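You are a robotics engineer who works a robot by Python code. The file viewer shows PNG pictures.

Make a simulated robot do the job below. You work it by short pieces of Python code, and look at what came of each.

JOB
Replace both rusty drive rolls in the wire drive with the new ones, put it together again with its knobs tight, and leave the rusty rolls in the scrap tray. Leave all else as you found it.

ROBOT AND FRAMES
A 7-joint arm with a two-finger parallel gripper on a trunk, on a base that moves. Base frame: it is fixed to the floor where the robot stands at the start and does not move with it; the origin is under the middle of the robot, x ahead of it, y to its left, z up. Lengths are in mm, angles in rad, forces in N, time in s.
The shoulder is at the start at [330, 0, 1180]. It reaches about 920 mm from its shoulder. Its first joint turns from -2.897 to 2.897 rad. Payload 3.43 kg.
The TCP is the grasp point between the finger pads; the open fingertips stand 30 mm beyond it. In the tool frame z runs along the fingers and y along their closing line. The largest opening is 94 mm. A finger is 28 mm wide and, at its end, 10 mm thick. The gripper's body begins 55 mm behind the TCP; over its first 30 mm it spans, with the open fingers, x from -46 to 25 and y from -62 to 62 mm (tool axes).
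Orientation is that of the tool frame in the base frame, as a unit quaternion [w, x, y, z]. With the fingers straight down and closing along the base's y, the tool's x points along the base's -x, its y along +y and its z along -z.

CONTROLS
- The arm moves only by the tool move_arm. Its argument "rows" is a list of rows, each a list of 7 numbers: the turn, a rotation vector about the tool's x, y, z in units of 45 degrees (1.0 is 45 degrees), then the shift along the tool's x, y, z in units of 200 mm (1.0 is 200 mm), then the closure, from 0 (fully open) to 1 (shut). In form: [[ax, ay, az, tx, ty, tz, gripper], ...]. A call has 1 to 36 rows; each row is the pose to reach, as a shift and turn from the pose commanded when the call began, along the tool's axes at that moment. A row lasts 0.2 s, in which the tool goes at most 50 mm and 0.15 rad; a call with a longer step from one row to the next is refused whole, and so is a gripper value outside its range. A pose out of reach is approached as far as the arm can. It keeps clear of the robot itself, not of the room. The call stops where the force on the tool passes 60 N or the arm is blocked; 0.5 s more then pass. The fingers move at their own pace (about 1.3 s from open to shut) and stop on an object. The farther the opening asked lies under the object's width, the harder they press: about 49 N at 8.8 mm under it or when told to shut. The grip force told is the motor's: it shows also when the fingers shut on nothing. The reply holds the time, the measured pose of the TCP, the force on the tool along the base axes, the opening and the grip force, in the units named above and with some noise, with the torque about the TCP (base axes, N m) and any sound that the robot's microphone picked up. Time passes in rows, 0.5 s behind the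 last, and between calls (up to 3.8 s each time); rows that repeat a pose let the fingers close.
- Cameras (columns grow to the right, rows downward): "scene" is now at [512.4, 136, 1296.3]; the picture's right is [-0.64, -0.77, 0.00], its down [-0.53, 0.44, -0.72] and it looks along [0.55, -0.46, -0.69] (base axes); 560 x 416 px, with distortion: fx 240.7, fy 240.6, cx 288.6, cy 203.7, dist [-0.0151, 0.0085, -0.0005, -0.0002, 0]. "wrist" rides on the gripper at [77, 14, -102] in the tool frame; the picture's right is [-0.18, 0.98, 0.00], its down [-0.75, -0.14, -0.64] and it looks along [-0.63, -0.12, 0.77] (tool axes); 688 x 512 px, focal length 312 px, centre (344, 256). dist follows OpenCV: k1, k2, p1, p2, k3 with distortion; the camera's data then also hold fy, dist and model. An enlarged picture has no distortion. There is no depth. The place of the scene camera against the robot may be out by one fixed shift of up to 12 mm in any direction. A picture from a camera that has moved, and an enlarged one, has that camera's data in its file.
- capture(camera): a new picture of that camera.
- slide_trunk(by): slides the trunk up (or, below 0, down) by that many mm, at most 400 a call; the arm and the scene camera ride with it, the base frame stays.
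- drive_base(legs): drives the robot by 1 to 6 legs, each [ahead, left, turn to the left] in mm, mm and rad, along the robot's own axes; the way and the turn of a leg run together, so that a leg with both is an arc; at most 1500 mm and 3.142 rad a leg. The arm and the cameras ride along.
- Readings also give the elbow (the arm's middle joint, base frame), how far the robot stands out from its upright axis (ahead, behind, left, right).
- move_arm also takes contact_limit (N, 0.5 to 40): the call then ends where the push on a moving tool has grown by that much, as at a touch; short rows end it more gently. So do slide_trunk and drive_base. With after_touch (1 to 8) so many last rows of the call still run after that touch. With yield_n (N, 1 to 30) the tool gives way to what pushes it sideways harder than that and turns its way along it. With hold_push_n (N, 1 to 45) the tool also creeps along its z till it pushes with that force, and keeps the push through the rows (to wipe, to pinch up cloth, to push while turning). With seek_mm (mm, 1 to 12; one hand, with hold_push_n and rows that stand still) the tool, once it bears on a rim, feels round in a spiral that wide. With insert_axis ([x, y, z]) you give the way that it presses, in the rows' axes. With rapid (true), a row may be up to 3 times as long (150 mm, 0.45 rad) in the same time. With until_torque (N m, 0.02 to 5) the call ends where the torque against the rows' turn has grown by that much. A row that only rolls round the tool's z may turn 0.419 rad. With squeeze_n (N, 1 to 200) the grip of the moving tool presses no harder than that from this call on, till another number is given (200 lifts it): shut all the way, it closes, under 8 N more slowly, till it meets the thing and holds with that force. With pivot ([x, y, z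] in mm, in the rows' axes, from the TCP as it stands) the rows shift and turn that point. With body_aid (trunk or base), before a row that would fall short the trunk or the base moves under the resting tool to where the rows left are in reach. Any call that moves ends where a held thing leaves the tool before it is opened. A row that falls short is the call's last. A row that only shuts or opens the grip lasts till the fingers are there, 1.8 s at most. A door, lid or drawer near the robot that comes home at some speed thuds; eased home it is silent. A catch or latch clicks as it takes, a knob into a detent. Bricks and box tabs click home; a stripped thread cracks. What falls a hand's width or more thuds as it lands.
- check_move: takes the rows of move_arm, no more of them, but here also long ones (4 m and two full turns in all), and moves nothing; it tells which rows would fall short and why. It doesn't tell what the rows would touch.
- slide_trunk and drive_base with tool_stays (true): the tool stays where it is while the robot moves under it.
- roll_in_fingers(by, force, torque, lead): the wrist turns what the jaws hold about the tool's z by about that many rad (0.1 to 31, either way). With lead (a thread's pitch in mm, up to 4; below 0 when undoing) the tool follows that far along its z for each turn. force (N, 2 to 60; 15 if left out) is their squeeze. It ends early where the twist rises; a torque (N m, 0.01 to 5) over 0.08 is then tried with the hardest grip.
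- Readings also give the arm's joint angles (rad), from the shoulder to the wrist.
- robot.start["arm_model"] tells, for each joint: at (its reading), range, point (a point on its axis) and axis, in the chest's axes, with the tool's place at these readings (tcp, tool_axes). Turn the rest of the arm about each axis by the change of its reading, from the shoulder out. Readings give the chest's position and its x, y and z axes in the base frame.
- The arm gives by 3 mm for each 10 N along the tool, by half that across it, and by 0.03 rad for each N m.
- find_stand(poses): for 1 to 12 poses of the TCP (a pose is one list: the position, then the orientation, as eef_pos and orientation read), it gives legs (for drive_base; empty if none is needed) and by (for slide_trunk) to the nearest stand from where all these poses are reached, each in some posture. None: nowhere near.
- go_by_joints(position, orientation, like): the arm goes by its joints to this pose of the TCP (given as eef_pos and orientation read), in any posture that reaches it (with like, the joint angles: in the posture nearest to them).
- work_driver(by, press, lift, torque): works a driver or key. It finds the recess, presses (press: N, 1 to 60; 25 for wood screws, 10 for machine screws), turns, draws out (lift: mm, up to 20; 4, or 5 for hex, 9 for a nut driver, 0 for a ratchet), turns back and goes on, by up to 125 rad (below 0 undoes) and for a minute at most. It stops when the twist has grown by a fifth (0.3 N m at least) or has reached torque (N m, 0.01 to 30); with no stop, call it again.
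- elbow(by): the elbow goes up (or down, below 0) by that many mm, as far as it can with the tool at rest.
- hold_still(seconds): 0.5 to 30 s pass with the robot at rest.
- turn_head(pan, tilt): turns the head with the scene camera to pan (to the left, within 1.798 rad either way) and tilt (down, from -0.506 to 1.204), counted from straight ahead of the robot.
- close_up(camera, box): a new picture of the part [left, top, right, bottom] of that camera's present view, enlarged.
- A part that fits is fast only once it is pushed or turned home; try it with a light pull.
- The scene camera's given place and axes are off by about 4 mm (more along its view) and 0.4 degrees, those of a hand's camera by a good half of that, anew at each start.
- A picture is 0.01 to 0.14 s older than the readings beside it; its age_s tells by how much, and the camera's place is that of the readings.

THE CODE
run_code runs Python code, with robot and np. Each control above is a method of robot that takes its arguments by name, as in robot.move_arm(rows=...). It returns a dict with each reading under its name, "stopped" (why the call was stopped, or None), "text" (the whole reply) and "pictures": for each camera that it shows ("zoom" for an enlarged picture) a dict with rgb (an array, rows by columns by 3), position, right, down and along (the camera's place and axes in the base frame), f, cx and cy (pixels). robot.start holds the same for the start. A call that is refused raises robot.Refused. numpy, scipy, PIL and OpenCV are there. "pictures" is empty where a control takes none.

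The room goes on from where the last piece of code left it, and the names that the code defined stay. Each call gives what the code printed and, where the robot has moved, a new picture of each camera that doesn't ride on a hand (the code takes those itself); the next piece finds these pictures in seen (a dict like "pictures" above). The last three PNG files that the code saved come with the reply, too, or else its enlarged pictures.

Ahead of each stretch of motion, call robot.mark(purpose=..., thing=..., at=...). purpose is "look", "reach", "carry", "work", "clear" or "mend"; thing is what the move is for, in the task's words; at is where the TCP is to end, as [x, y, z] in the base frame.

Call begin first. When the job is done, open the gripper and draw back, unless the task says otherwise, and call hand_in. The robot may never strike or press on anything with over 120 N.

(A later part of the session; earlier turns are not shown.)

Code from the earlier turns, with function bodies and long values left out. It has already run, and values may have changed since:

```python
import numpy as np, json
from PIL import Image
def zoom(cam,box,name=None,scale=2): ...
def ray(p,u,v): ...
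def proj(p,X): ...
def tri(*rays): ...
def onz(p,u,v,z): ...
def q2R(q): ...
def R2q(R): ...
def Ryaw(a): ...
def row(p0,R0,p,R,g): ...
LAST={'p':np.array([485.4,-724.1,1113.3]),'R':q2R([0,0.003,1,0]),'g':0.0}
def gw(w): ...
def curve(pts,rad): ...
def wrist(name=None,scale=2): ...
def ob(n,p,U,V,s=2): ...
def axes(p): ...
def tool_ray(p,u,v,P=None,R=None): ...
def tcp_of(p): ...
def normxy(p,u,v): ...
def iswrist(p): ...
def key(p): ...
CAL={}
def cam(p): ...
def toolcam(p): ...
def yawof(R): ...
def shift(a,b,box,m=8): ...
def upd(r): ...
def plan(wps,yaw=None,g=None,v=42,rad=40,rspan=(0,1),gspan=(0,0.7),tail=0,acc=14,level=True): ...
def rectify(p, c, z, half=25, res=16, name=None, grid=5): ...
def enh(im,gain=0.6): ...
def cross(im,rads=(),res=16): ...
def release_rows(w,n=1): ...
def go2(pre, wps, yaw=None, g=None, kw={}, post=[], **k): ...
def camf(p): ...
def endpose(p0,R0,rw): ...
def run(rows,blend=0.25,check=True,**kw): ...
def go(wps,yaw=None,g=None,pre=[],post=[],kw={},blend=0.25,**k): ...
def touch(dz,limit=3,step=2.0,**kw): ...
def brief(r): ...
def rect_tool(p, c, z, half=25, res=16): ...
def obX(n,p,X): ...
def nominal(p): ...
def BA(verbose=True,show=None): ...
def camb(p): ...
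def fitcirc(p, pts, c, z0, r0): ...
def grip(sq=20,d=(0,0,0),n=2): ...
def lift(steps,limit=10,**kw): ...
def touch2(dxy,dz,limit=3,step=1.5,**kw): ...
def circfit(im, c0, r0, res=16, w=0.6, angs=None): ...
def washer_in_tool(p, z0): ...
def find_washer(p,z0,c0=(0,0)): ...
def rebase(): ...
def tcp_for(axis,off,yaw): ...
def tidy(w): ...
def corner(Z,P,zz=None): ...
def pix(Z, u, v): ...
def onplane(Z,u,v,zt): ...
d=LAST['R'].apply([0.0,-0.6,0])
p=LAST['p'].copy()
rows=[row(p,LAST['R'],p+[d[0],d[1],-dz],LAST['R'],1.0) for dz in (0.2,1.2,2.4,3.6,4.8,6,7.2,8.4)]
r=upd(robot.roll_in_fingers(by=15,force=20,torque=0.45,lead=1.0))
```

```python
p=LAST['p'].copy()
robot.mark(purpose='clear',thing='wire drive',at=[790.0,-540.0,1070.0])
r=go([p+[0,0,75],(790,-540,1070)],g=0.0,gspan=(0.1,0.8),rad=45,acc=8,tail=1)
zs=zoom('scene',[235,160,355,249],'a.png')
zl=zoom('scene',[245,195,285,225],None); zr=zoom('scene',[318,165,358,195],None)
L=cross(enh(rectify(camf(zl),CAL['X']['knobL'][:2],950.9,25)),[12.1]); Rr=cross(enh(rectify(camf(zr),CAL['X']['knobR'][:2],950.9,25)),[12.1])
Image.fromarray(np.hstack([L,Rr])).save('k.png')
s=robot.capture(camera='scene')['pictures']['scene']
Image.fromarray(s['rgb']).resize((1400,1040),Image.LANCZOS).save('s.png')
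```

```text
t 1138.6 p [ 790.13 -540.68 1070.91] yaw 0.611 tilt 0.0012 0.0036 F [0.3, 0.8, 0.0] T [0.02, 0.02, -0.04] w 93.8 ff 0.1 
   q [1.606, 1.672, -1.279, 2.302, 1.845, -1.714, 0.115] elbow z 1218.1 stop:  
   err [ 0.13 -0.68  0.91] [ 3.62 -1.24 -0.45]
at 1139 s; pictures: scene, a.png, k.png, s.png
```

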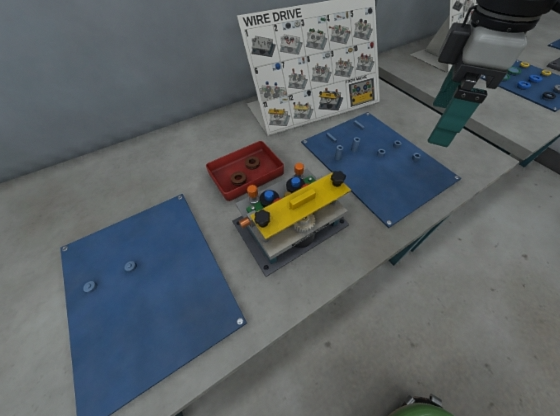

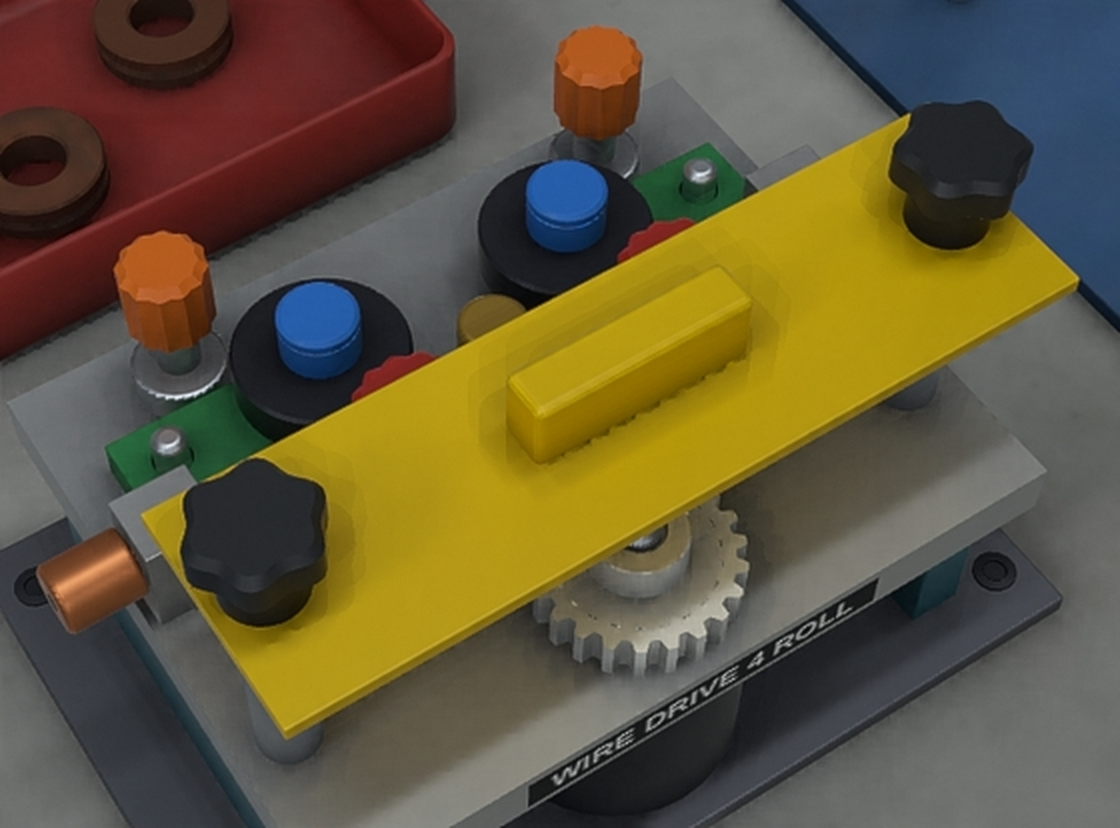

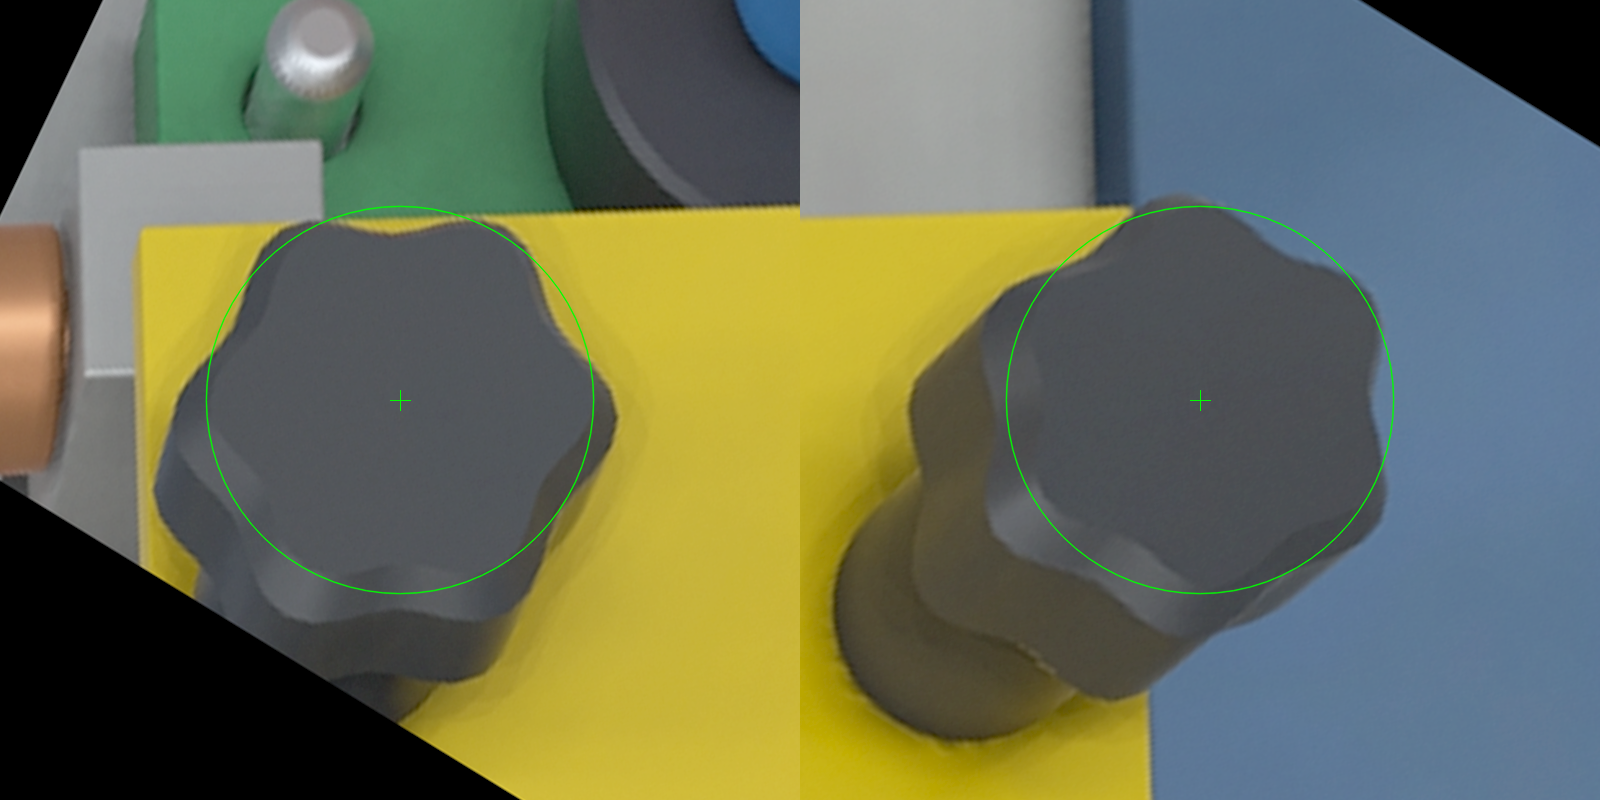

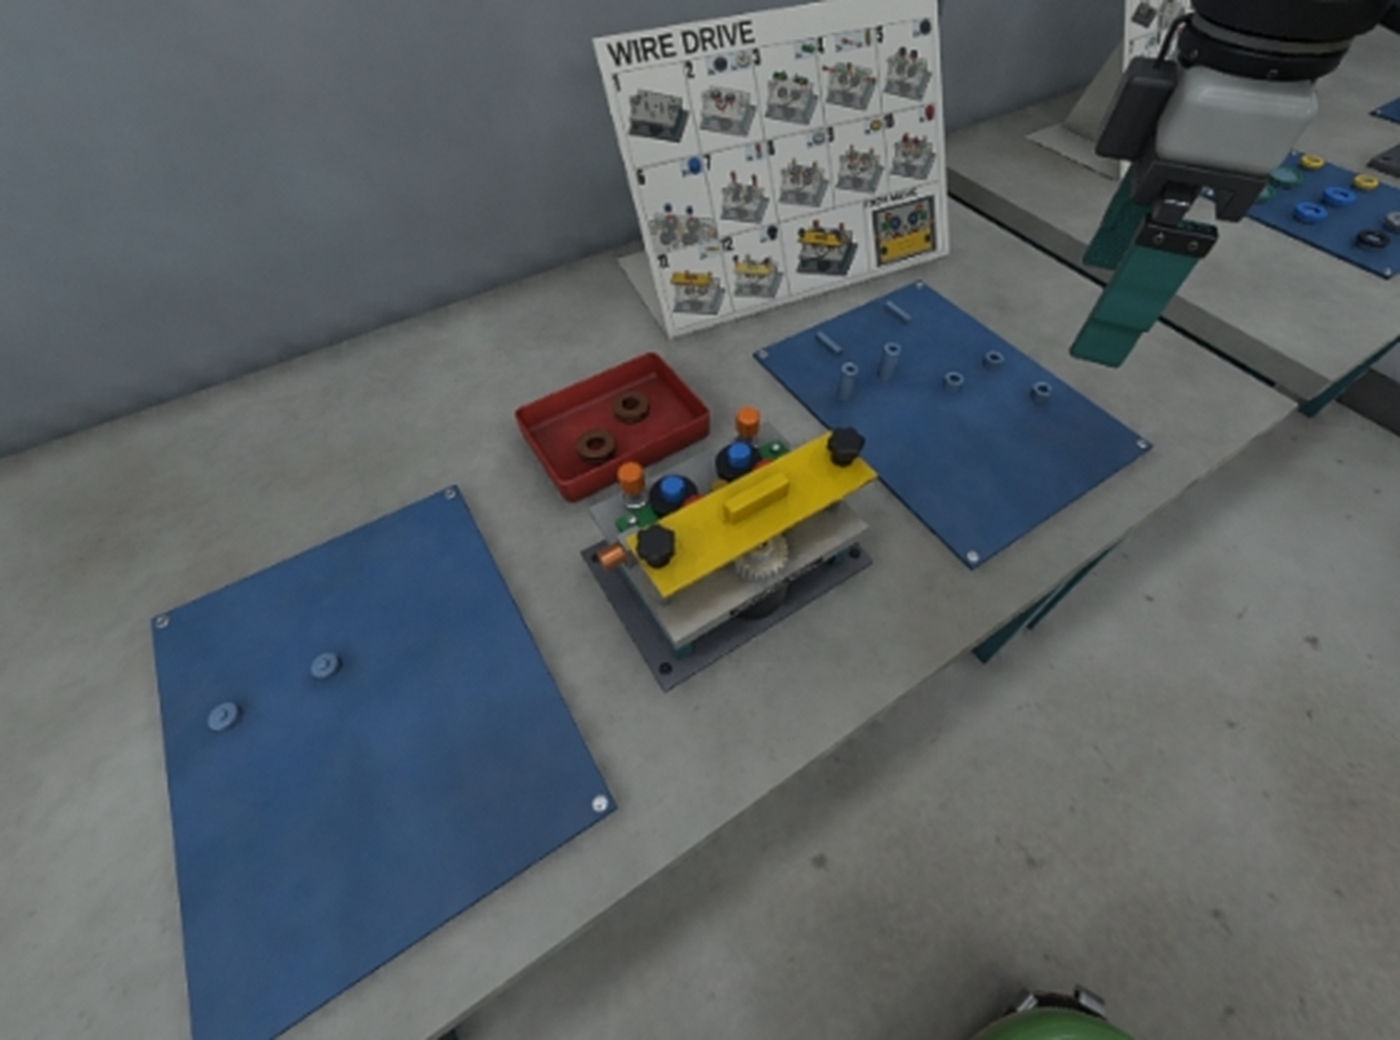

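```python
s0=robot.start['pictures']['scene']
Image.fromarray(s0['rgb']).resize((1400,1040),Image.LANCZOS).save('s0.png')
zoom('scene',[232,0,392,135],'c.png')
zoom('scene',[195,130,295,205],'t.png')
```

```text
at 1139 s; pictures: s0.png, c.png, t.png
```

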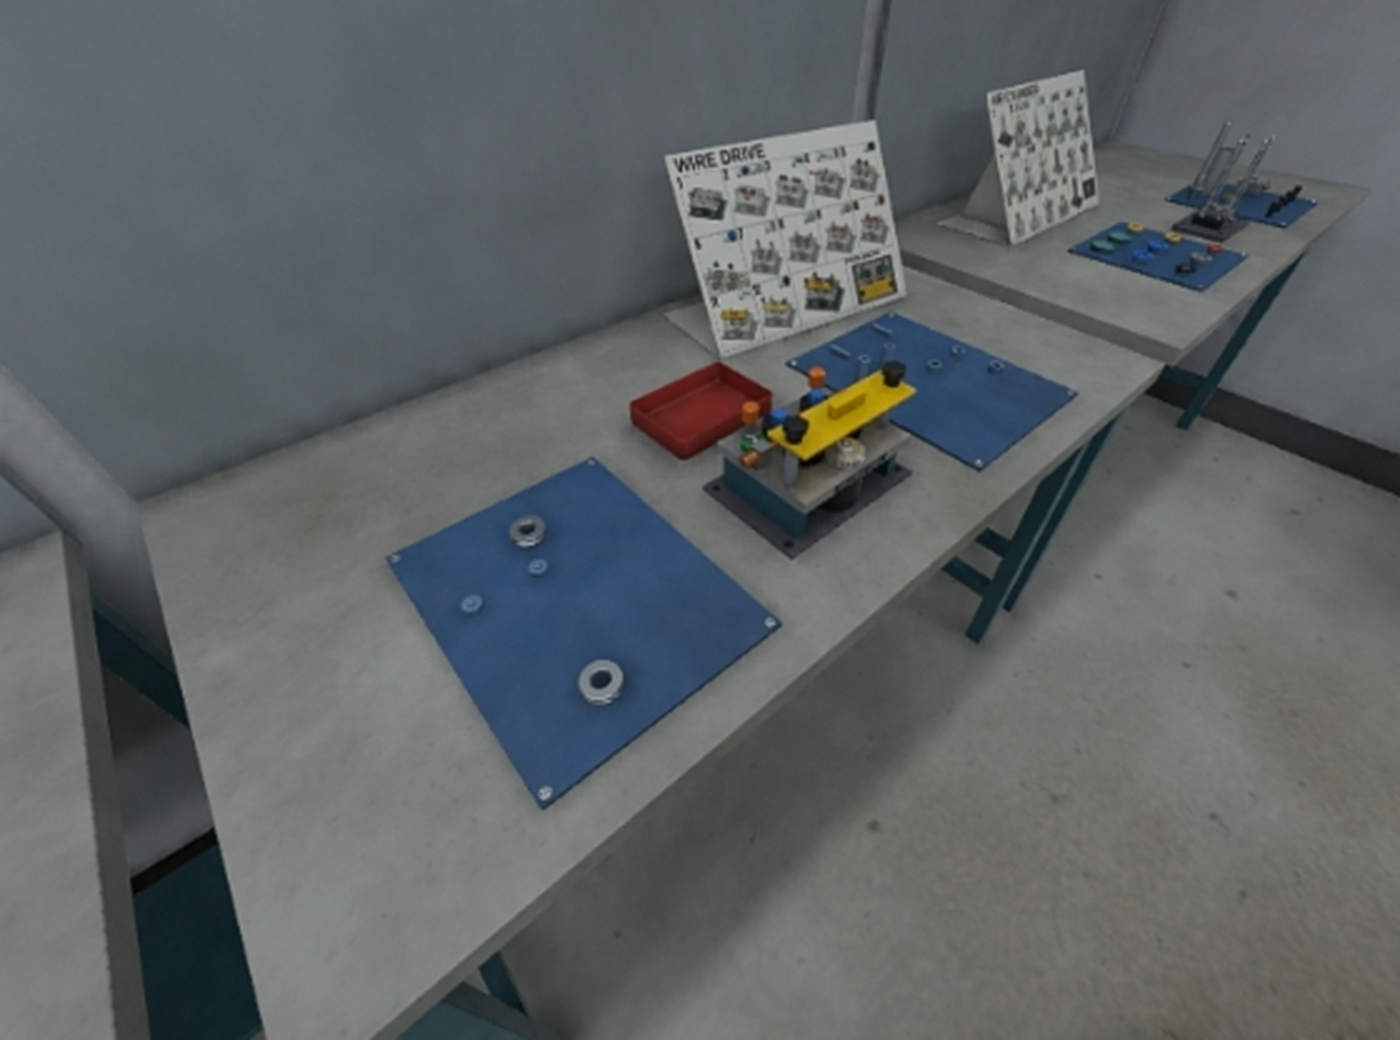

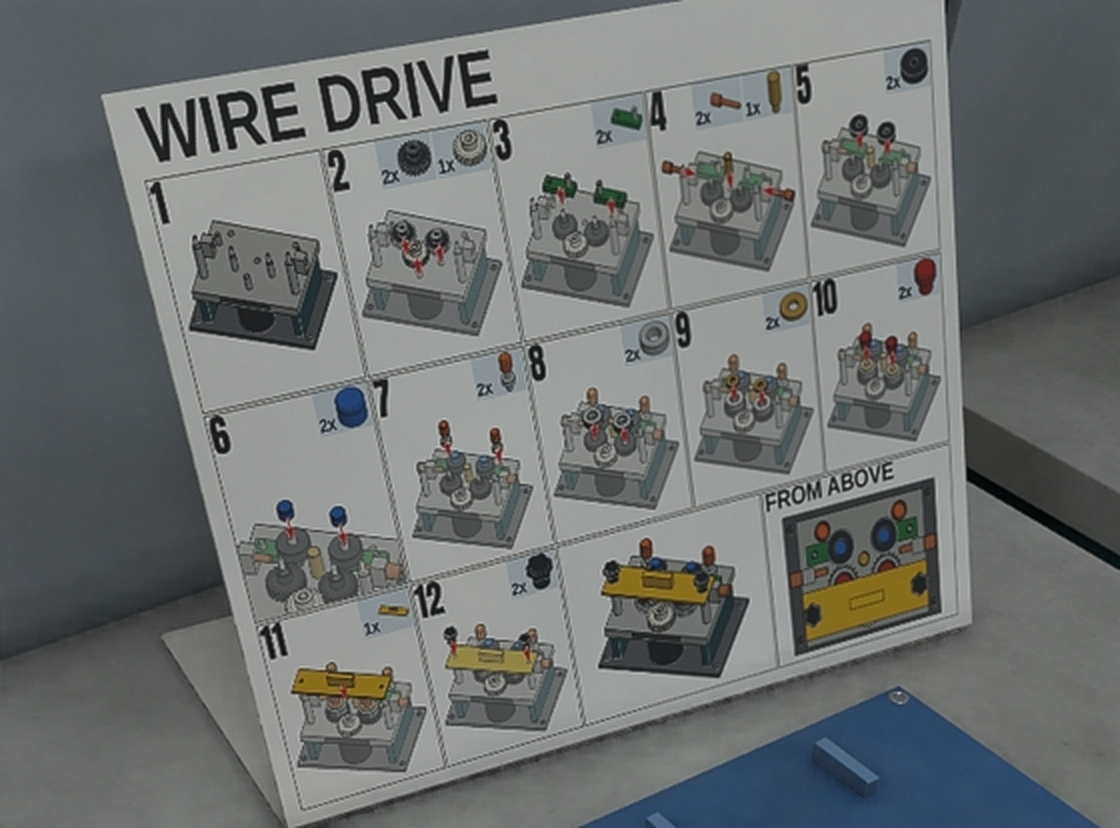

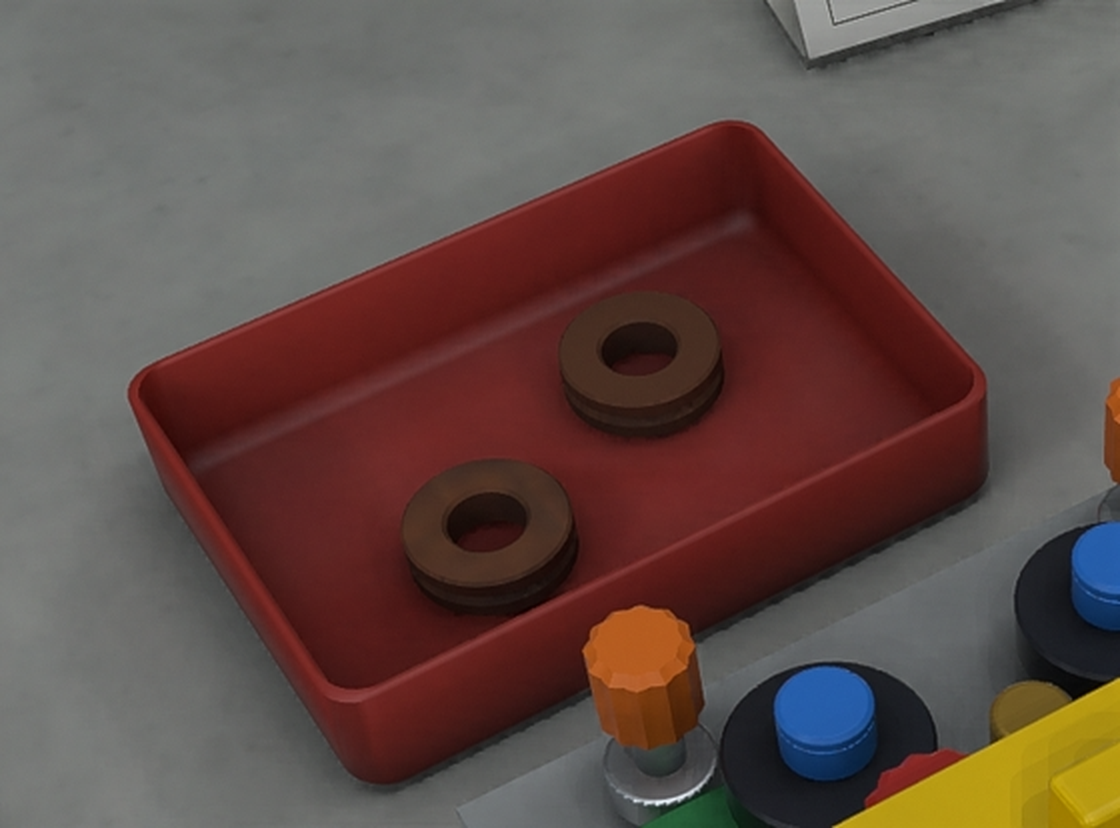

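Request:
hand_in()

```text
Handed in.
```

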